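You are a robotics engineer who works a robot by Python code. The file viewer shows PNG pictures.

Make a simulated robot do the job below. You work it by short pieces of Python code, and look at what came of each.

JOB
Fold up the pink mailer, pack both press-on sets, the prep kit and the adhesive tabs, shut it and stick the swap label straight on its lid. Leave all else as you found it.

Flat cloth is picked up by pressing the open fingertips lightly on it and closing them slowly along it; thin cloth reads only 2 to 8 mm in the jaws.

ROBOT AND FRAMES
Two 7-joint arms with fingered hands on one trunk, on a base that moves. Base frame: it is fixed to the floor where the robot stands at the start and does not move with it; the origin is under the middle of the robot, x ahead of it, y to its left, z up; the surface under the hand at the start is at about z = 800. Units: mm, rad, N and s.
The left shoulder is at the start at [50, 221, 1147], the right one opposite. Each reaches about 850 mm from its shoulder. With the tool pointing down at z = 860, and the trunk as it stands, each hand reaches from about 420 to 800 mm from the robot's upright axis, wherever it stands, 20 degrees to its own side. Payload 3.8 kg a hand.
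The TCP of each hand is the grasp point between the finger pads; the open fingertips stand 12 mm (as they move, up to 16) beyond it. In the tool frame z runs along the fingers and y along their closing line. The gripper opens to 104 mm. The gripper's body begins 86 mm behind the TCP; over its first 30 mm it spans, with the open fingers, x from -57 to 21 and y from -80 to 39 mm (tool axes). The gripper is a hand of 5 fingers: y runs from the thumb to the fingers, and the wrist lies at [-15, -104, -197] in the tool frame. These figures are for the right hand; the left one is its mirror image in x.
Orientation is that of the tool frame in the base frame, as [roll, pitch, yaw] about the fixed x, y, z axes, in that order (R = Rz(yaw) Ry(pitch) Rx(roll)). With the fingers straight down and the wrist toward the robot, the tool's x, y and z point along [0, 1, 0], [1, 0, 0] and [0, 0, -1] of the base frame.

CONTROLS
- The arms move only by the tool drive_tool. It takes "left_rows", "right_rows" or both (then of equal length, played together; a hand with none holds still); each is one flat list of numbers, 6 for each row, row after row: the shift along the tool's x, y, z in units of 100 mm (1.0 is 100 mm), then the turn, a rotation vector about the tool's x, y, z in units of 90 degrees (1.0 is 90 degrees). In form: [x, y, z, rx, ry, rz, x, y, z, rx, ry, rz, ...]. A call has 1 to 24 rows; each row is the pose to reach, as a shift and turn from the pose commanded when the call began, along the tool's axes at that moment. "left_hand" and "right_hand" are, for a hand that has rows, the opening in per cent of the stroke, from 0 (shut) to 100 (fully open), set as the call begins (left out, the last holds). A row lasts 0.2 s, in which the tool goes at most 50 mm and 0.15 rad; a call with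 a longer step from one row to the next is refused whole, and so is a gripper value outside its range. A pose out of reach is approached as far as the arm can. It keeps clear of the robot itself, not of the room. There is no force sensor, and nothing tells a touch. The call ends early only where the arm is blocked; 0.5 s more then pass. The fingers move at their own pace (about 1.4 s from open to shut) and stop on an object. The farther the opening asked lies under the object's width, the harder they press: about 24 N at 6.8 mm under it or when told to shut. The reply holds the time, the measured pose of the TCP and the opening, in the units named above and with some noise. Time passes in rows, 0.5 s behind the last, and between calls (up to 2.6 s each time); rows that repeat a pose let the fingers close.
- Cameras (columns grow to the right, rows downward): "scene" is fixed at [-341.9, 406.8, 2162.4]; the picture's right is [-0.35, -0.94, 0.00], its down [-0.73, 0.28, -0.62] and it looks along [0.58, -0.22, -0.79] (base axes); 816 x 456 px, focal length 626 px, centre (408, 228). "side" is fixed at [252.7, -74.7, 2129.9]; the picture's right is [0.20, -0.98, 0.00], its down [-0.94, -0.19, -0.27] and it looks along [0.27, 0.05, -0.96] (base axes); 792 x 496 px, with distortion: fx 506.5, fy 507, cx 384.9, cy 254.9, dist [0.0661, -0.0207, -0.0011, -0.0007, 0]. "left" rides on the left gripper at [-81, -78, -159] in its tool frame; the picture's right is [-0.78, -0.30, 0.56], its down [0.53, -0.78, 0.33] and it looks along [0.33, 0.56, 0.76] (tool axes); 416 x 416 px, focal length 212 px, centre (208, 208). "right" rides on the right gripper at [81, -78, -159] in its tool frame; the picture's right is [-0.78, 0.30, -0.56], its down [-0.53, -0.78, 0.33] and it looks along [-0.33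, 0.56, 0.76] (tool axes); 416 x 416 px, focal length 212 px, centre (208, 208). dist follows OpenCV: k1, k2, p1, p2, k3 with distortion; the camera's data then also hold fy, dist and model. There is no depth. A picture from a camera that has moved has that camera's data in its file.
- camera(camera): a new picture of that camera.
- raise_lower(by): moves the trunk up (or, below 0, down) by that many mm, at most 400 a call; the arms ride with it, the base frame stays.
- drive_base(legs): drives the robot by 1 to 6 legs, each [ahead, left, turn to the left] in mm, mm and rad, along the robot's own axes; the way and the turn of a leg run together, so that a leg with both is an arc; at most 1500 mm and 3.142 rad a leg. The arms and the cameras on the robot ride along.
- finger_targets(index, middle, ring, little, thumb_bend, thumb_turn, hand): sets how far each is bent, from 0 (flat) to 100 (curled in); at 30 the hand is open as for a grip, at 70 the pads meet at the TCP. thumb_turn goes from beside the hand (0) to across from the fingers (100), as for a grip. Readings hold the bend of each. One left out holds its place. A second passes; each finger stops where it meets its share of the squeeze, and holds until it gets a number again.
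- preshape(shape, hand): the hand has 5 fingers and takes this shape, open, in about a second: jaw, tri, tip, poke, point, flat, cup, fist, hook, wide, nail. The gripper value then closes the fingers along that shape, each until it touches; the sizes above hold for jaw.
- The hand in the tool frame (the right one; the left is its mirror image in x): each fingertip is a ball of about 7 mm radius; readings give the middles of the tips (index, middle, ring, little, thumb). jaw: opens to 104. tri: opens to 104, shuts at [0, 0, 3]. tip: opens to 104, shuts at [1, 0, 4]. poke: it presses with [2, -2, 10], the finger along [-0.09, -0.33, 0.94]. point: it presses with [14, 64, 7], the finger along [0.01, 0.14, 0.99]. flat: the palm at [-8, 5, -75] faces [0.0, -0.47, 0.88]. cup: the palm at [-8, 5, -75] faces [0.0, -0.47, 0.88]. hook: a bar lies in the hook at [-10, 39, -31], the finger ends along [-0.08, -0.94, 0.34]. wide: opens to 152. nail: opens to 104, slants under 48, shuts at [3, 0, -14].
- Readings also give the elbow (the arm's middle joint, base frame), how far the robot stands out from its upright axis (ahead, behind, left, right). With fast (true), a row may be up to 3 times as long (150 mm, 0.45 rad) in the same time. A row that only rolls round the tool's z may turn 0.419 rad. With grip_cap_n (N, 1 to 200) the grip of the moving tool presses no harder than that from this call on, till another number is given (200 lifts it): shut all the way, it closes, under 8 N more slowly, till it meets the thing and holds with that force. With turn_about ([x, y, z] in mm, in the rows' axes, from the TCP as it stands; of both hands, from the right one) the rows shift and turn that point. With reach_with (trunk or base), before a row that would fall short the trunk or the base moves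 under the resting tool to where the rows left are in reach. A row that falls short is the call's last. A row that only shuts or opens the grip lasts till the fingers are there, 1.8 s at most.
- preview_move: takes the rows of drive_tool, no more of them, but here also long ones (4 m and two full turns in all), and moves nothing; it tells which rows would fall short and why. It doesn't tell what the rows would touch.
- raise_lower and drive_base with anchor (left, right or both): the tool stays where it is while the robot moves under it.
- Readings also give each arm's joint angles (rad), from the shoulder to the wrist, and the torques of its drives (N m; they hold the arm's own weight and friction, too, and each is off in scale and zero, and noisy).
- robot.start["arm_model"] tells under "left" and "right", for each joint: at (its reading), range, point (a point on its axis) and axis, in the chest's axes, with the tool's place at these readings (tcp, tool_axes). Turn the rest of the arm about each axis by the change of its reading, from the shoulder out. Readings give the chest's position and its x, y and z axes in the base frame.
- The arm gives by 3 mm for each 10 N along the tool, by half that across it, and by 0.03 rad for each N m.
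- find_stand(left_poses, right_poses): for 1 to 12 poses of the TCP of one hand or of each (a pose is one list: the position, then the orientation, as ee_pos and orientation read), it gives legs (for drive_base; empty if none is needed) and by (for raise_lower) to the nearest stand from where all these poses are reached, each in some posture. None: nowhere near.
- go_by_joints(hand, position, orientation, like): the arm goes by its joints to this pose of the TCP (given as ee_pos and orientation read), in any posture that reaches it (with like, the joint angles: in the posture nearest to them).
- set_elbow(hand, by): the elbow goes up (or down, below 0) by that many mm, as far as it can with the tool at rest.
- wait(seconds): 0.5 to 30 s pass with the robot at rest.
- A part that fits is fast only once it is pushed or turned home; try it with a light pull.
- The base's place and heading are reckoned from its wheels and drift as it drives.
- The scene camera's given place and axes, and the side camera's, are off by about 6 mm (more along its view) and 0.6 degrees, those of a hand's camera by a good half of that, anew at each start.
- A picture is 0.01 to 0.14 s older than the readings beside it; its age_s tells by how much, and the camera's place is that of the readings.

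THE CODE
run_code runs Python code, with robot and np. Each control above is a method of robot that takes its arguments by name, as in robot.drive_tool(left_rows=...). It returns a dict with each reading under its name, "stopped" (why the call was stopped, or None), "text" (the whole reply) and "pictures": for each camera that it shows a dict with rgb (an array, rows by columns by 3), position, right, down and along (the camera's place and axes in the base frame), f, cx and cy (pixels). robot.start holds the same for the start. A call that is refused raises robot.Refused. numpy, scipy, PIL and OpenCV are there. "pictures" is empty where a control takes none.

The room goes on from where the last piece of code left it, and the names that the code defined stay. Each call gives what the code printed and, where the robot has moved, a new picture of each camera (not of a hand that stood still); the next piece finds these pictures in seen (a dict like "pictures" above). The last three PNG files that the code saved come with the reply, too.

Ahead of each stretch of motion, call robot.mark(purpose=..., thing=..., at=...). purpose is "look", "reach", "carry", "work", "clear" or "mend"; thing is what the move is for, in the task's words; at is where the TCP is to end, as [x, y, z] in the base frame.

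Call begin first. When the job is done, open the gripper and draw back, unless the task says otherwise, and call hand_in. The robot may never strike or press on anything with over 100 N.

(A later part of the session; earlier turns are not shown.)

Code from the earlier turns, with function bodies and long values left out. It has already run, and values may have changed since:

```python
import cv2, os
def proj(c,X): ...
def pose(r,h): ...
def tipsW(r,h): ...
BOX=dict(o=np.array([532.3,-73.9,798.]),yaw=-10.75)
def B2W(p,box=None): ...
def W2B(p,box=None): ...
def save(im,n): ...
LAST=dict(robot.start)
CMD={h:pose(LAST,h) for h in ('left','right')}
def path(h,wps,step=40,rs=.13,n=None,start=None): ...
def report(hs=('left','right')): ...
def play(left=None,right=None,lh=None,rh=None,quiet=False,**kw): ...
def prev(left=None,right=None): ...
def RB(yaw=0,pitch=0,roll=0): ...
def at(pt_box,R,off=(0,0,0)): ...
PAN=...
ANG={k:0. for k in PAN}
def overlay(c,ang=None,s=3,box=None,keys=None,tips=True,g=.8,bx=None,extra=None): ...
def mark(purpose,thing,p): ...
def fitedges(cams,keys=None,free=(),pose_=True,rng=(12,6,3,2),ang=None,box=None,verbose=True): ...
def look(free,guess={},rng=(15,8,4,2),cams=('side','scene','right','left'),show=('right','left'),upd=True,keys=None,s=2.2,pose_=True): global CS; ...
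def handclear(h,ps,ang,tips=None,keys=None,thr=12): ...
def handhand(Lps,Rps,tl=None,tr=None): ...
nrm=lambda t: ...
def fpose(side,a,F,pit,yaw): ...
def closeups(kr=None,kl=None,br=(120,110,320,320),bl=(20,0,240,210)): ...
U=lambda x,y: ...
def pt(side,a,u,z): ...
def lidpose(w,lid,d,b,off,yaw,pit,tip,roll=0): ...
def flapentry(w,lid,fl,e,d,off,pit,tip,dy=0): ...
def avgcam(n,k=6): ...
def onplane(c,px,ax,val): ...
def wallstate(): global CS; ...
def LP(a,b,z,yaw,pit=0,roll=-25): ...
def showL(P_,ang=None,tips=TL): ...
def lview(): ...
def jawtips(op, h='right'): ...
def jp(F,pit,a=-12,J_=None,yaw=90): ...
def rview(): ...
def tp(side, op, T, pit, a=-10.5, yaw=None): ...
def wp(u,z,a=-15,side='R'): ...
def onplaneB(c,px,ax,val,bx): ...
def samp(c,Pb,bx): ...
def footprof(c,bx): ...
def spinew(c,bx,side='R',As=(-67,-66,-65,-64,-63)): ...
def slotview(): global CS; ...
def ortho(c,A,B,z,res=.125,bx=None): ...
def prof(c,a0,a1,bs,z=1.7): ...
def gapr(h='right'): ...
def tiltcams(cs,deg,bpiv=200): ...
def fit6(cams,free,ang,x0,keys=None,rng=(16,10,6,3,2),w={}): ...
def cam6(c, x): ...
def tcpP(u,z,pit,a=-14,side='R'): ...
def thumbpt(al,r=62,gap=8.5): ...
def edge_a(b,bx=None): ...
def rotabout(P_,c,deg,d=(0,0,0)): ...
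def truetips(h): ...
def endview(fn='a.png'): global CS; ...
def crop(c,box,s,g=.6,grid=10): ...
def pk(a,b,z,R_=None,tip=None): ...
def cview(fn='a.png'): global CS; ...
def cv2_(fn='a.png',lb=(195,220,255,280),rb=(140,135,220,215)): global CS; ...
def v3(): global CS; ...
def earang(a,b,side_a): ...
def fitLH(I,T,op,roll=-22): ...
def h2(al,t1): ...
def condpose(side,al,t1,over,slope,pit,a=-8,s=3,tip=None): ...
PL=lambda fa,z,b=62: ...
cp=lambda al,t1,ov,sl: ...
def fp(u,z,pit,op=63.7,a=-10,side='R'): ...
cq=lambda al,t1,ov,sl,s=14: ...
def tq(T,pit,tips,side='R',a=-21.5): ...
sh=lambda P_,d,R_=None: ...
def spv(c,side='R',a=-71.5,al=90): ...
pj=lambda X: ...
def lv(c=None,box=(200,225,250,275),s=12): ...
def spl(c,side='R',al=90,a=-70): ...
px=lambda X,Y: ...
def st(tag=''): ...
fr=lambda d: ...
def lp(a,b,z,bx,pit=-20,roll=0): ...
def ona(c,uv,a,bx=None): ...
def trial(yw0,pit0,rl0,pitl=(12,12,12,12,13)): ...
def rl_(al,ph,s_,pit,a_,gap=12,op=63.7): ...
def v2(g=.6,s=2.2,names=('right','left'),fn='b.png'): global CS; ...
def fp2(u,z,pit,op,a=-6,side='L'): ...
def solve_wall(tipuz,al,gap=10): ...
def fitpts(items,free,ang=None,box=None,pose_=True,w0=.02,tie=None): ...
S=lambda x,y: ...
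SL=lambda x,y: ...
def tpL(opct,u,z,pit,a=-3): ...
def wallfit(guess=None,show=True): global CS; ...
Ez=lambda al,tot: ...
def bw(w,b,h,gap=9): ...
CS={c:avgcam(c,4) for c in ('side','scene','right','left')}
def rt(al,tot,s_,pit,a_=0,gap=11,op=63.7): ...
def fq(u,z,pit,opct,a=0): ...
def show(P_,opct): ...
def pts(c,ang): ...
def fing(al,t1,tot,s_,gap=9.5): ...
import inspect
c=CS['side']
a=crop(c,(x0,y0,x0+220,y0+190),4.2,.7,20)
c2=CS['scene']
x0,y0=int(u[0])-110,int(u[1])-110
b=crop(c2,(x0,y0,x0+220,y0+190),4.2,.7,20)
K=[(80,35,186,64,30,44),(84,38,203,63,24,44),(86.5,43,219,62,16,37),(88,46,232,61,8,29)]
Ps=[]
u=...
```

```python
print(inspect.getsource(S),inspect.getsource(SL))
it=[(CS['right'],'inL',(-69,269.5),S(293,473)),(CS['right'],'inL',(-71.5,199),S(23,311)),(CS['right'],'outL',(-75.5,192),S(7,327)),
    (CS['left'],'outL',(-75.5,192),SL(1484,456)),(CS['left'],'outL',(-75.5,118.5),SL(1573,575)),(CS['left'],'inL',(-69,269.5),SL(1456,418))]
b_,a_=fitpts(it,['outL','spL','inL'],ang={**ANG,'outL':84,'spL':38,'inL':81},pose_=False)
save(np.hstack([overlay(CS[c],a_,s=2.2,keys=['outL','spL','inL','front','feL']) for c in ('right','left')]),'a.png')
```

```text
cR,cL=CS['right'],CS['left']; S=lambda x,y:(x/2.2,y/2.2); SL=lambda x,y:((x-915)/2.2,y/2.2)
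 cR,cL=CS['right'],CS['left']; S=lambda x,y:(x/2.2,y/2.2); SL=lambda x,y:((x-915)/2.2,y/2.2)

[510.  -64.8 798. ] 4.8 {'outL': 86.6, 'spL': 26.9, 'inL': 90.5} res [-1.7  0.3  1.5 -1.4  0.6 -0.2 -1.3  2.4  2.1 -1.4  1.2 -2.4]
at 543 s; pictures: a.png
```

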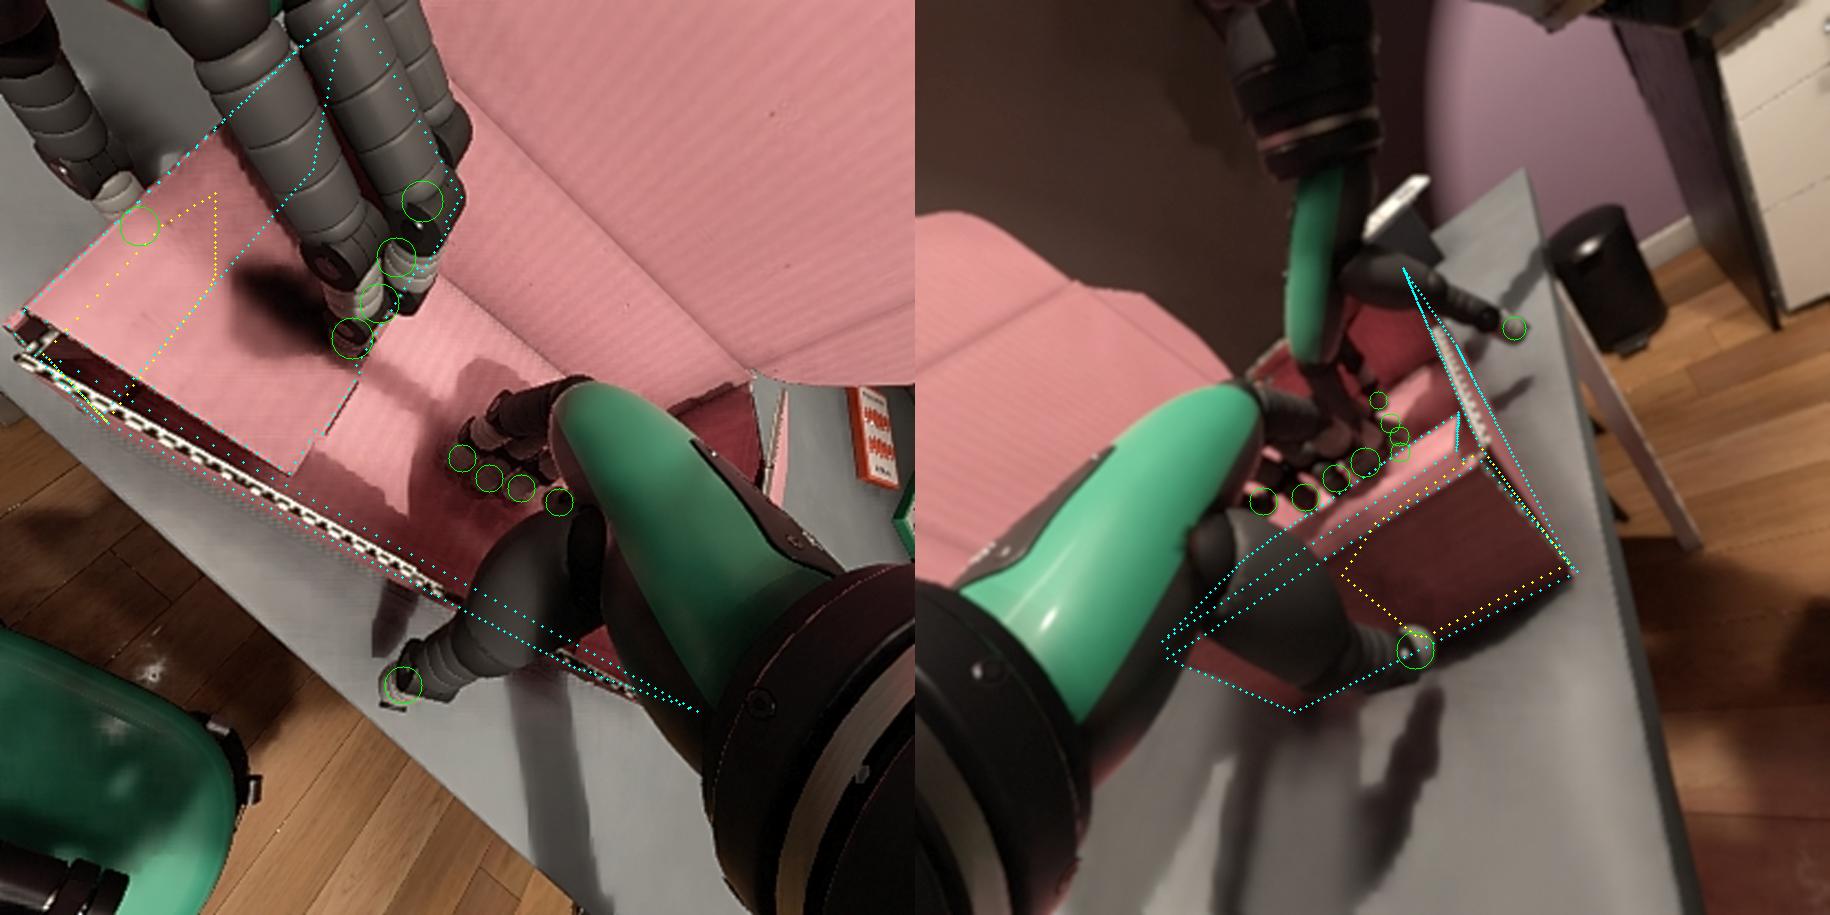

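```python
ANG.update(outL=86.6,spL=30,inL=87.4)
K=[(86.5,38,214,61,19,39),(87,42,223,60.5,13,34),(87.5,46,232,60,8,29)]
Ps=[]
for al,t1,tot,s_,pit,op in K:
    u,z=fing(al,t1,tot,s_,8.7); P=fq(u,z+1,pit,op,-1); Ps.append(P); print(W2B(P[0]).round(1),end=' '); show(P,op)
mark('work','left inner wall of the mailer',Ps[-1])
for P,k in zip(Ps,K):
    play(left=path('left',[P],step=5,rs=.04),lh=k[5])
    e=(pose(LAST,'left')[0]-CMD['left'][0])[2]
    if e>3: print('load',e); break
v2()
```

```text
[-12.  100.1  45.8] F 54.8 54.1 T -16.7 30.5
[-12.  101.3  42.2] F 50.6 45.8 T -15.6 31.5
[-12.  103.   38.3] F 45.3 38.4 T -14.4 31.1
["left joints allow a turn about the tool's z of: [2.269, -0.524]"]
left box [-16.   99.5  48.3] err(box ax) [-4.  -0.6  2.5] rot [-0.6 -0.1 -0.3] open 60.3 q [ 1.09  0.79 -1.19  1.64  1.96 -0.85 -1.05] tq [9.47, 5.64, 2.78, 1.76, -0.87, -0.21, 0.22]
   tips box [[-22.0, 61.2, 57.4], [-4.5, 61.6, 57.5], [11.0, 64.5, 61.0], [26.0, 66.7, 73.4], [-16.5, 133.3, 33.3]] bend [46.0, 45.0, 47.0, 48.0, 48.0, 100.0]
["left joints allow a turn about the tool's z of: [2.443, -3.316]"]
left box [-14.4 100.   50.3] err(box ax) [-2.4 -1.3  8.1] rot [-1.3 -0.4 -0.5] open 56.1 q [ 1.16  0.77 -1.24  1.65  1.86 -0.88 -0.94] tq [6.35, 5.94, -1.28, 0.49, -1.68, -1.27, 0.06]
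   tips box [[-22.7, 61.0, 55.9], [-3.7, 60.2, 55.9], [13.0, 65.3, 59.1], [27.3, 68.8, 71.2], [-15.0, 126.8, 40.0]] bend [45.0, 45.0, 48.0, 50.0, 51.0, 100.0]
load 8.116648130009253
at 545 s; pictures: scene, left, side, b.png
```

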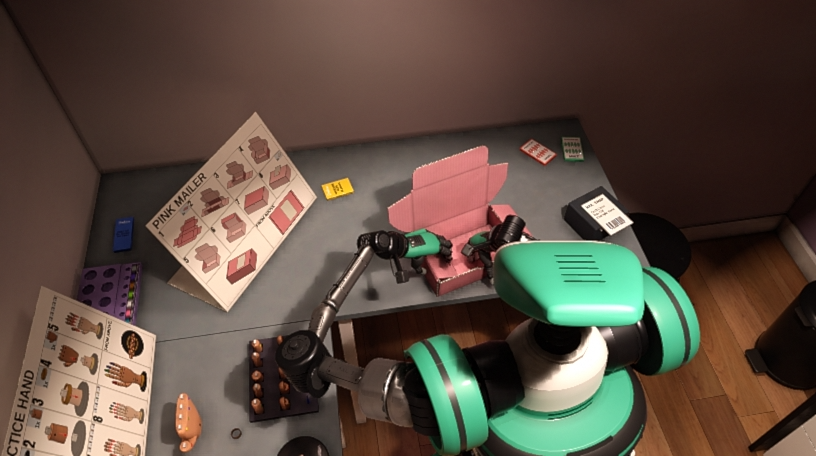

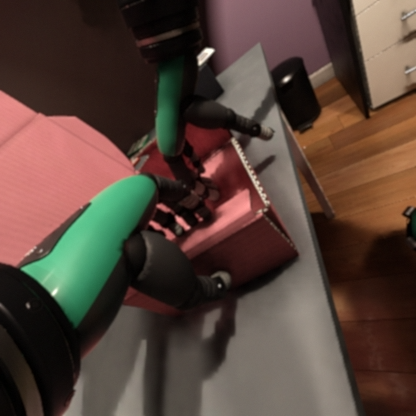

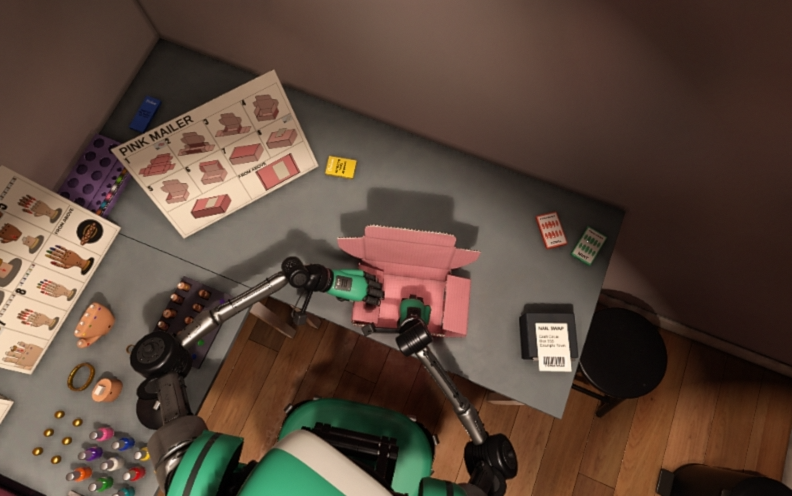

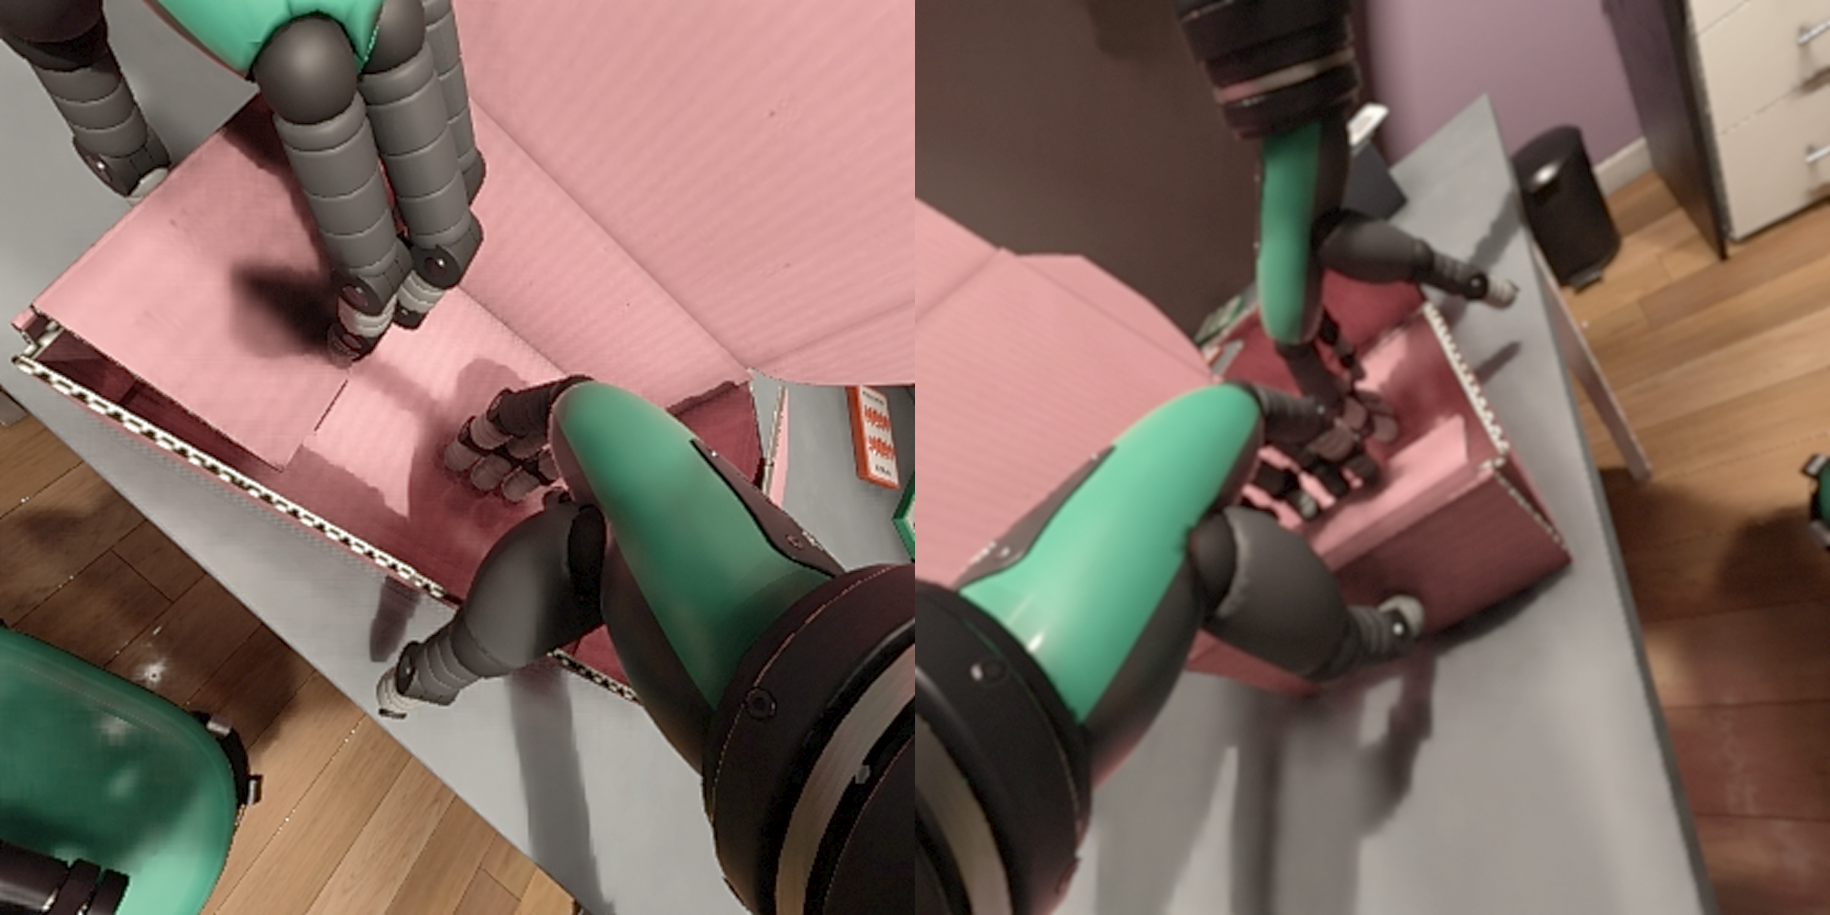

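```python
cR=avgcam('right',4); cS=avgcam('side',6); cC=avgcam('scene',6)
a=crop(cR,(0,110,150,260),6,.45,20)
u=proj(cS,B2W(np.array([[40,100,70.]])))[0]; x0,y0=int(u[0])-32,int(u[1])-32
b=crop(cS,(x0,y0,x0+64,y0+64),14,.6,10)
save(np.hstack([a[:896],b[:896]]),'a.png')
b_,a_=fitedges([cR,cS,cC],free=['back','lid','tuck','flL','flR'],ang=ANG,rng=(8,4,2),keys=['back','lid','tuck','flL','flR'],pose_=False)
save(np.hstack([overlay(cR,a_,s=2.2,keys=['back','lid','tuck','flL','flR','beR','beL']),overlay(cC,a_,s=5,box=(370,130,553,313),keys=['back','lid','tuck','flL','flR','beR','beL'])]),'b.png')
```

```text
fit [510.  -64.8 798. ] 4.8 {'back': np.float64(80.9), 'lid': np.float64(3.9), 'tuck': np.float64(0.5), 'flL': np.float64(0.0), 'flR': np.float64(-6.6)} n [11, 105, 104] med 0.25
at 545 s; pictures: a.png, b.png
```

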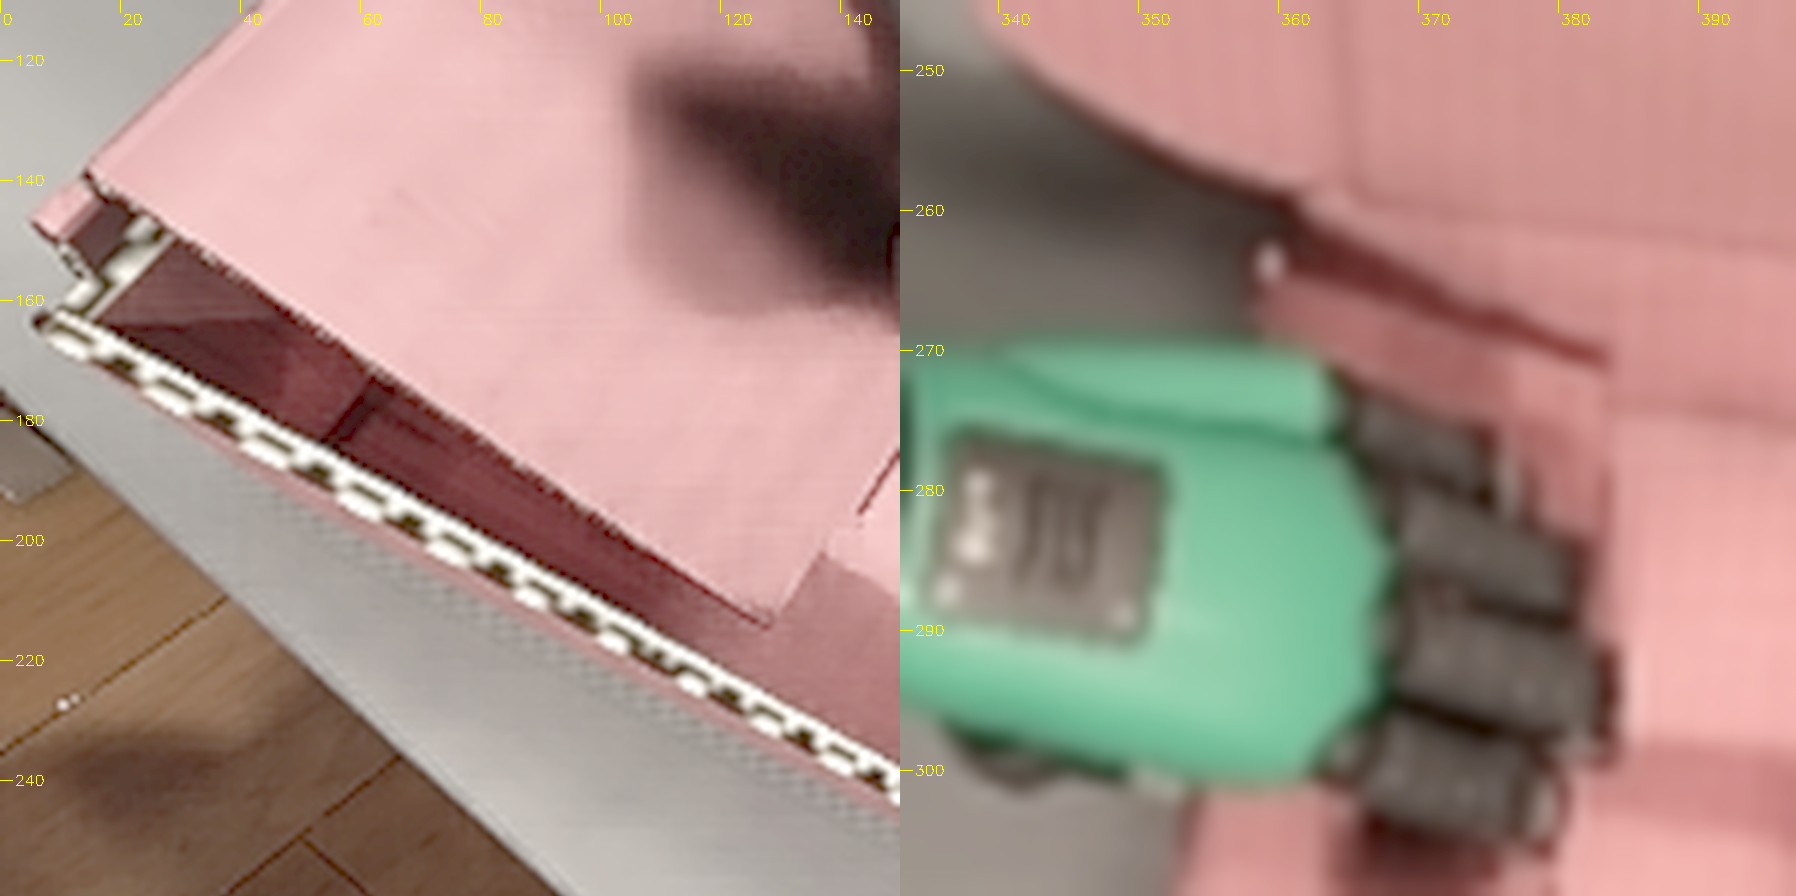

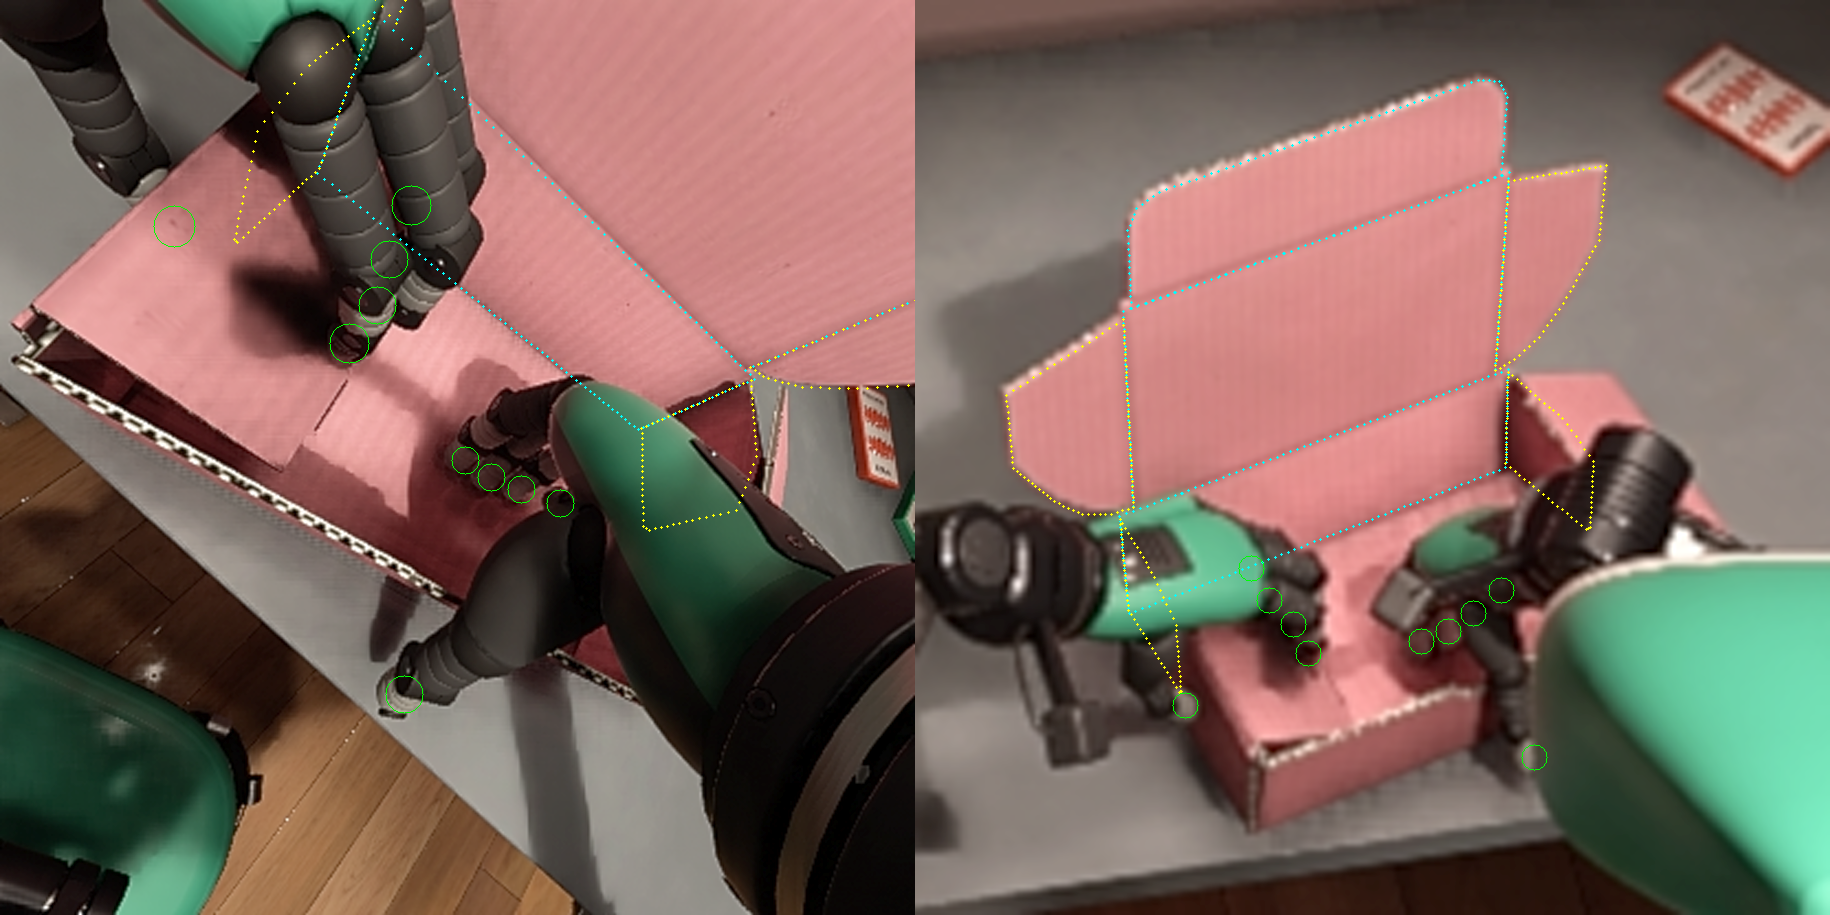

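```python
ANG.update(back=80.9,lid=3.9,tuck=.5,flL=0,flR=-6.6,outL=88,spL=30,inL=90,outR=50,spR=52,inR=55)
p,R=pose(LAST,'right'); TRr=(tipsW(LAST,'right')-p)@R; print(TRr.round(1))
p,R=pose(LAST,'left'); TLl=(tipsW(LAST,'left')-p)@R; print(TLl.round(1))
mid=TRr[1]
Rk=RB(10,33)
wps=[sh(CMD['right'],(0,0,45)),(B2W([-52,-22,125]),RB(2,-4)),at((55,-30,270),RB(8,24),mid),at((88,-30,303),Rk,mid),at((120,-30,300),Rk,mid),at((121,-30,266),Rk,mid)]
PR=path('right',wps,step=35)
PLu=fq(60.3,67.8,19,39,-1)
for P in PR: print(W2B(P[0]).round(0),handclear('right',P,ANG,TRr,thr=10))
print(handhand([PLu]*len(PR),PR,TLl,TRr))
print(prev(right=PR+[at((60,-30,266),Rk,mid)]))
```

```text
[[  5.2  45.6   3.1]
 [-11.3  46.2   3.8]
 [-27.5  47.8  -0.3]
 [-41.7  44.3 -13.3]
 [ -3.7 -55.4   3. ]]
[[ -7.9  39.2   4.2]
 [ 11.1  39.8   4.5]
 [ 27.7  35.5   0.1]
 [ 42.1  35.  -12.4]
 [ -0.9 -28.6   3.3]]
[-62. -16.  53.] {}
[-58. -18.  85.] {}
[-53. -21. 117.] {}
[-41. -23. 147.] {}
[-27. -23. 177.] {}
[-13. -24. 207.] {}
[  1. -24. 236.] {}
[ 20. -25. 262.] {}
[ 46. -26. 281.] {}
[ 78. -26. 277.] {'tuck': (9.9, 18)}
[ 79. -26. 244.] {'tuck': (-7.0, 19)}
48
every row is in reach
every row is in reach
right fingertips at the last pose, as now bent (base frame): [[567.0, -78.0, 1062.0], [572.0, -94.0, 1061.0], [576.0, -110.0, 1065.0], [570.0, -127.0, 1074.0], [487.0, -108.0, 1007.0]]
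at 545 s; pictures: scene, side
```

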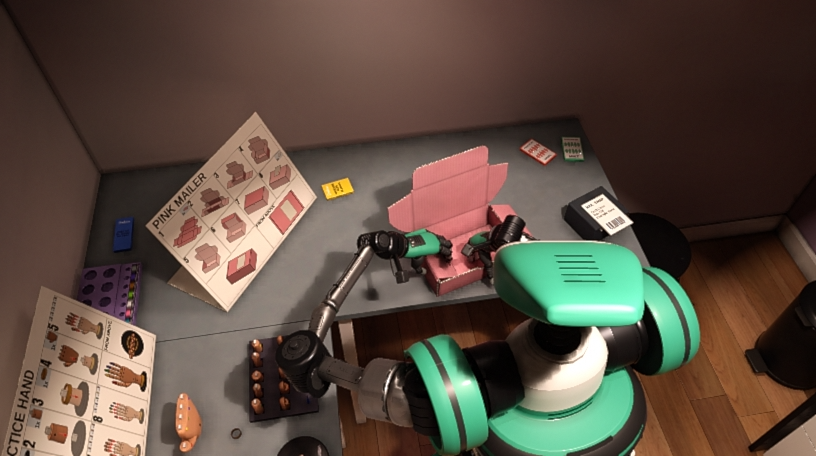

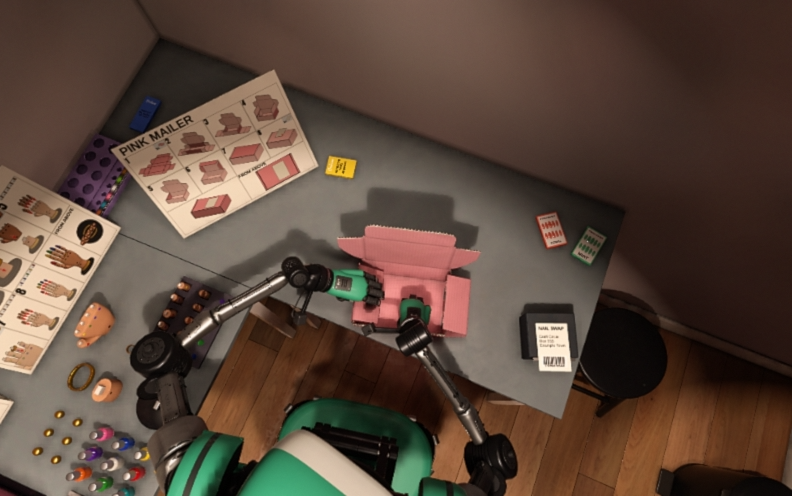

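```python
Rk=RB(0,27)
wps=[sh(CMD['right'],(0,0,45)),(B2W([-52,-22,125]),RB(0,-4)),at((58,-30,275),RB(0,22),mid),at((92,-30,306),Rk,mid),at((128,-30,302),Rk,mid),at((131,-30,280),Rk,mid),at((126,-30,263),Rk,mid)]
PR=path('right',wps,step=28)
for P in PR[-6:]: print(W2B(P[0]).round(0),handclear('right',P,ANG,TRr,thr=10))
mark('mend','left inner wall of the mailer',PLu)
play(left=path('left',[PLu],step=6,rs=.05),lh=39)
mark('reach','lid of the mailer',PR[-1])
play(right=PR)
report(['left'])
v2()
```

```text
[  8. -19. 248.] {}
[ 24. -19. 269.] {}
[ 45. -19. 285.] {}
[ 71. -19. 286.] {}
[ 87. -19. 272.] {}
[ 83. -19. 245.] {'tuck': (-5.2, 34)}
["left joints allow a turn about the tool's z of: [2.443, -0.524]"]
left box [-15.   95.2  59. ] err(box ax) [-3.   0.6 -0.5] rot [ 0.3 -0.  -0.4] open 57.4 q [ 1.11  0.78 -1.19  1.66  1.92 -0.87 -1.  ] tq [12.59, 2.82, 5.43, 3.34, 0.38, 0.25, 0.29]
   tips box [[-21.3, 59.7, 67.7], [-3.4, 60.0, 67.1], [13.2, 60.0, 70.1], [26.3, 62.1, 83.1], [-14.6, 129.8, 44.2]] bend [48.0, 48.0, 47.0, 47.0, 48.0, 100.0]
["right joints allow a turn about the tool's z of: [1.396, -3.84]"]
right box [ 81.7 -22.8 242.9] err(box ax) [-1.4 -4.1 -2.5] rot [1.  0.  0.5] open 88.8 q [ 0.9   0.41 -0.6   2.03  0.18 -1.45  0.67] tq [11.85, 0.72, 6.04, 3.6, -0.59, 0.79, 0.0]
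   tips box [[124.1, -16.7, 260.7], [125.0, -33.3, 260.0], [124.3, -50.3, 264.5], [115.4, -64.8, 274.2], [31.1, -24.8, 214.4]] bend [40.0, 40.0, 39.0, 43.0, 33.0, 99.0]
left box [-13.8  95.9  58.1] err(box ax) [-1.8  1.3 -1.4] rot [ 0.3  0.1 -0.3] open 58.7 q [ 1.12  0.78 -1.19  1.66  1.92 -0.87 -1.  ] tq [12.66, 2.91, 5.2, 4.27, 0.41, 0.25, 0.32]
   tips box [[-19.9, 59.5, 66.3], [-2.9, 59.2, 66.3], [14.5, 60.7, 69.1], [27.6, 62.9, 82.1], [-13.5, 130.5, 43.3]] bend [47.0, 47.0, 47.0, 47.0, 48.0, 100.0]
at 550 s; pictures: scene, right, left, side, b.png
```

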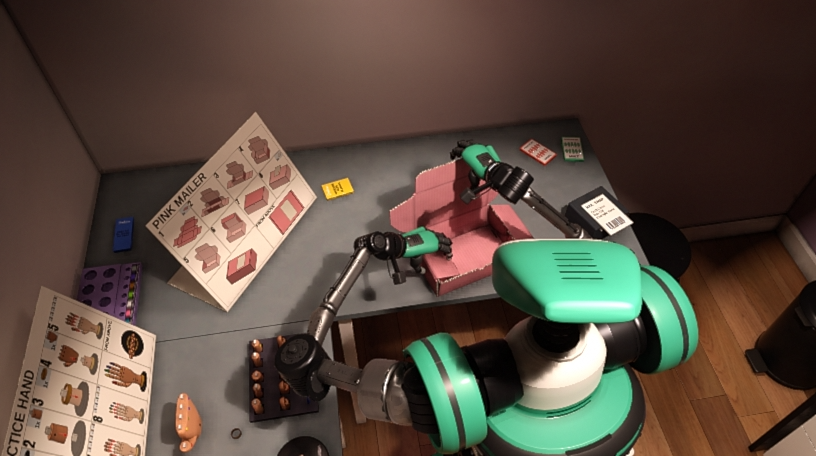

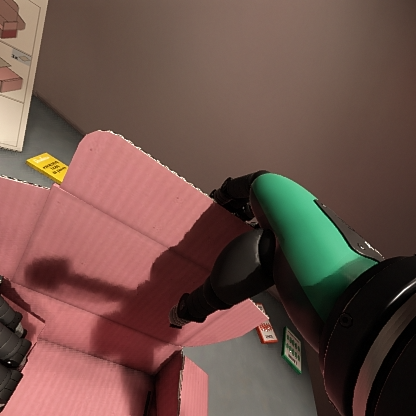

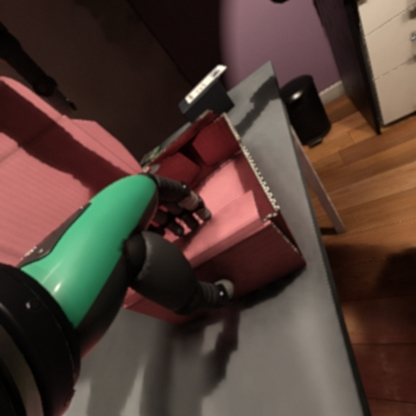

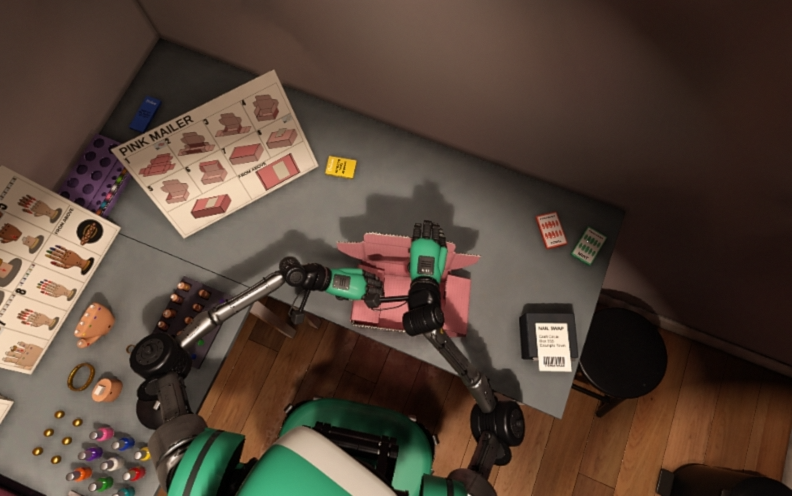

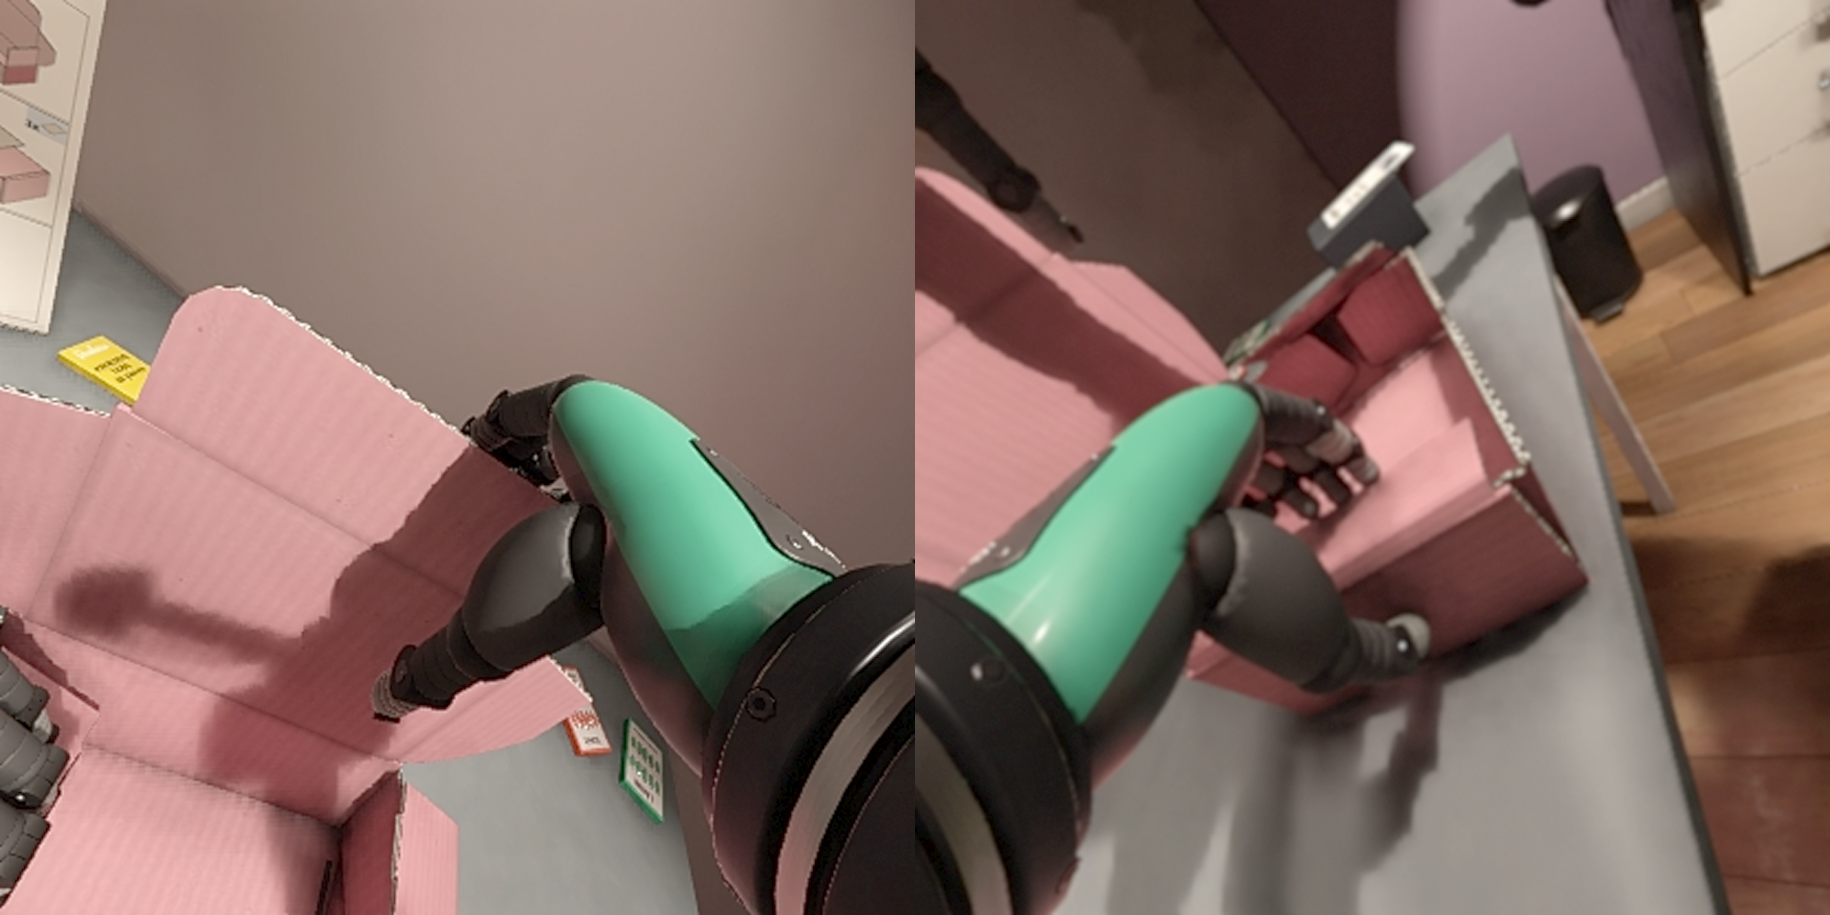

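```python
nb,na=look(['back','lid','tuck','flL','flR','front','outL','inL','outR','inR'],guess=dict(front=85,outL=87,spL=28,inL=85,back=84),rng=(12,8,4,2),upd=False,show=('right','left'))
save(np.hstack([overlay(CS['side'],na,s=4.5,box=(310,200,510,370),bx=nb),overlay(CS['scene'],na,s=4.5,box=(360,135,560,305),bx=nb)]),'c.png')
```

```text
fit [510.2 -65.9 798. ] 4.49 {'back': np.float64(82.1), 'lid': np.float64(7.1), 'tuck': np.float64(-0.5), 'flL': np.float64(1.9), 'flR': np.float64(-7.3), 'front': np.float64(83.4), 'outL': np.float64(87.0), 'inL': np.float64(87.8), 'outR': np.float64(56.7), 'inR': np.float64(47.7)} n [139, 107, 66, 120] med 0.33
at 550 s; pictures: a.png, c.png
```

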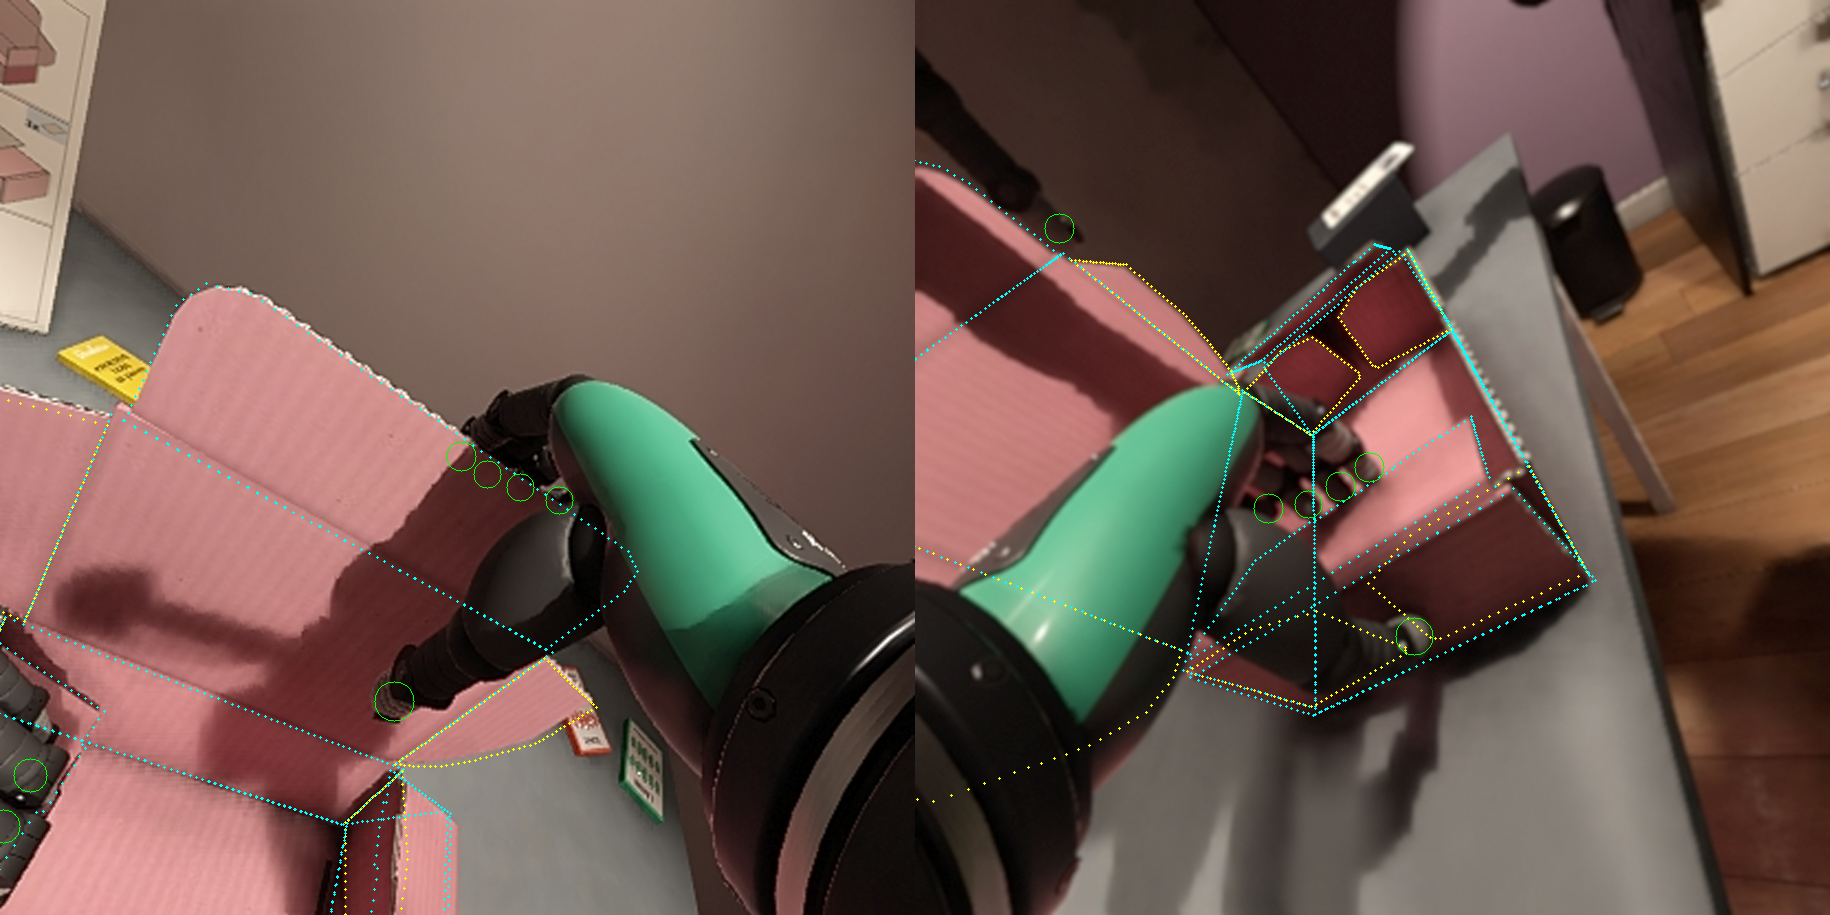

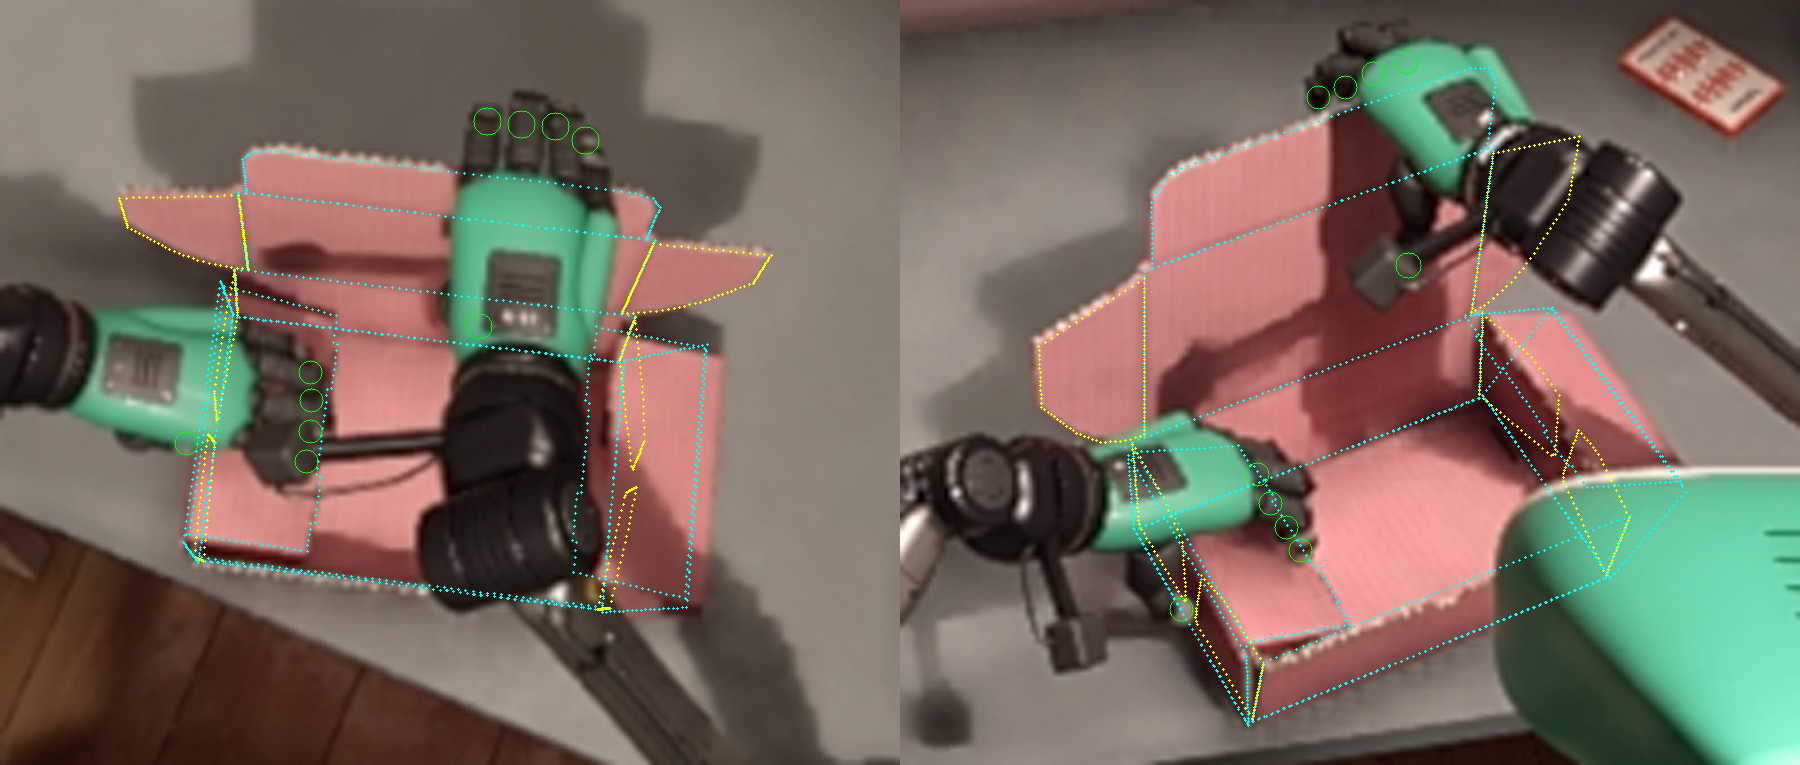

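```python
BOX.update(nb); ANG.update(na); ANG.update(outR=50,inR=55,front=84.5)
P=sh(CMD['right'],(-50,0,5))
mark('work','back wall of the mailer, by the lid',P)
play(right=path('right',[P],step=12))
nb,na=look(['back','lid','tuck','flL','flR'],guess=dict(back=87,lid=9,tuck=1),rng=(20,12,8,4,2),upd=False,show=('right','left'),keys=['base','back','lid','tuck','flL','flR','front','outL'])
save(np.hstack([overlay(CS['side'],na,s=4.5,box=(310,200,510,370),bx=nb),overlay(CS['scene'],na,s=4.5,box=(360,135,560,305),bx=nb)]),'c.png')
```

```text
["right joints allow a turn about the tool's z of: [1.222, -4.014]"]
right box [ 33.1 -21.8 248.8] err(box ax) [ 0.  -4.6 -1.6] rot [1.2 0.2 0.3] open 88.8 q [ 0.84  0.45 -0.58  2.22  0.18 -1.56  0.7 ] tq [11.21, 0.41, 5.89, 3.14, -0.56, 0.63, -0.12]
   tips box [[75.6, -15.6, 266.5], [76.5, -32.2, 265.7], [75.9, -49.2, 270.1], [65.6, -64.2, 278.9], [-17.6, -23.7, 220.5]] bend [40.0, 40.0, 39.0, 44.0, 33.0, 99.0]
fit [511.  -65.6 798. ] 4.16 {'back': np.float64(92.3), 'lid': np.float64(4.9), 'tuck': np.float64(-1.0), 'flL': np.float64(2.2), 'flR': np.float64(-9.4)} n [76, 46, 46, 49] med 0.35
at 551 s; pictures: scene, right, side, a.png, c.png
```

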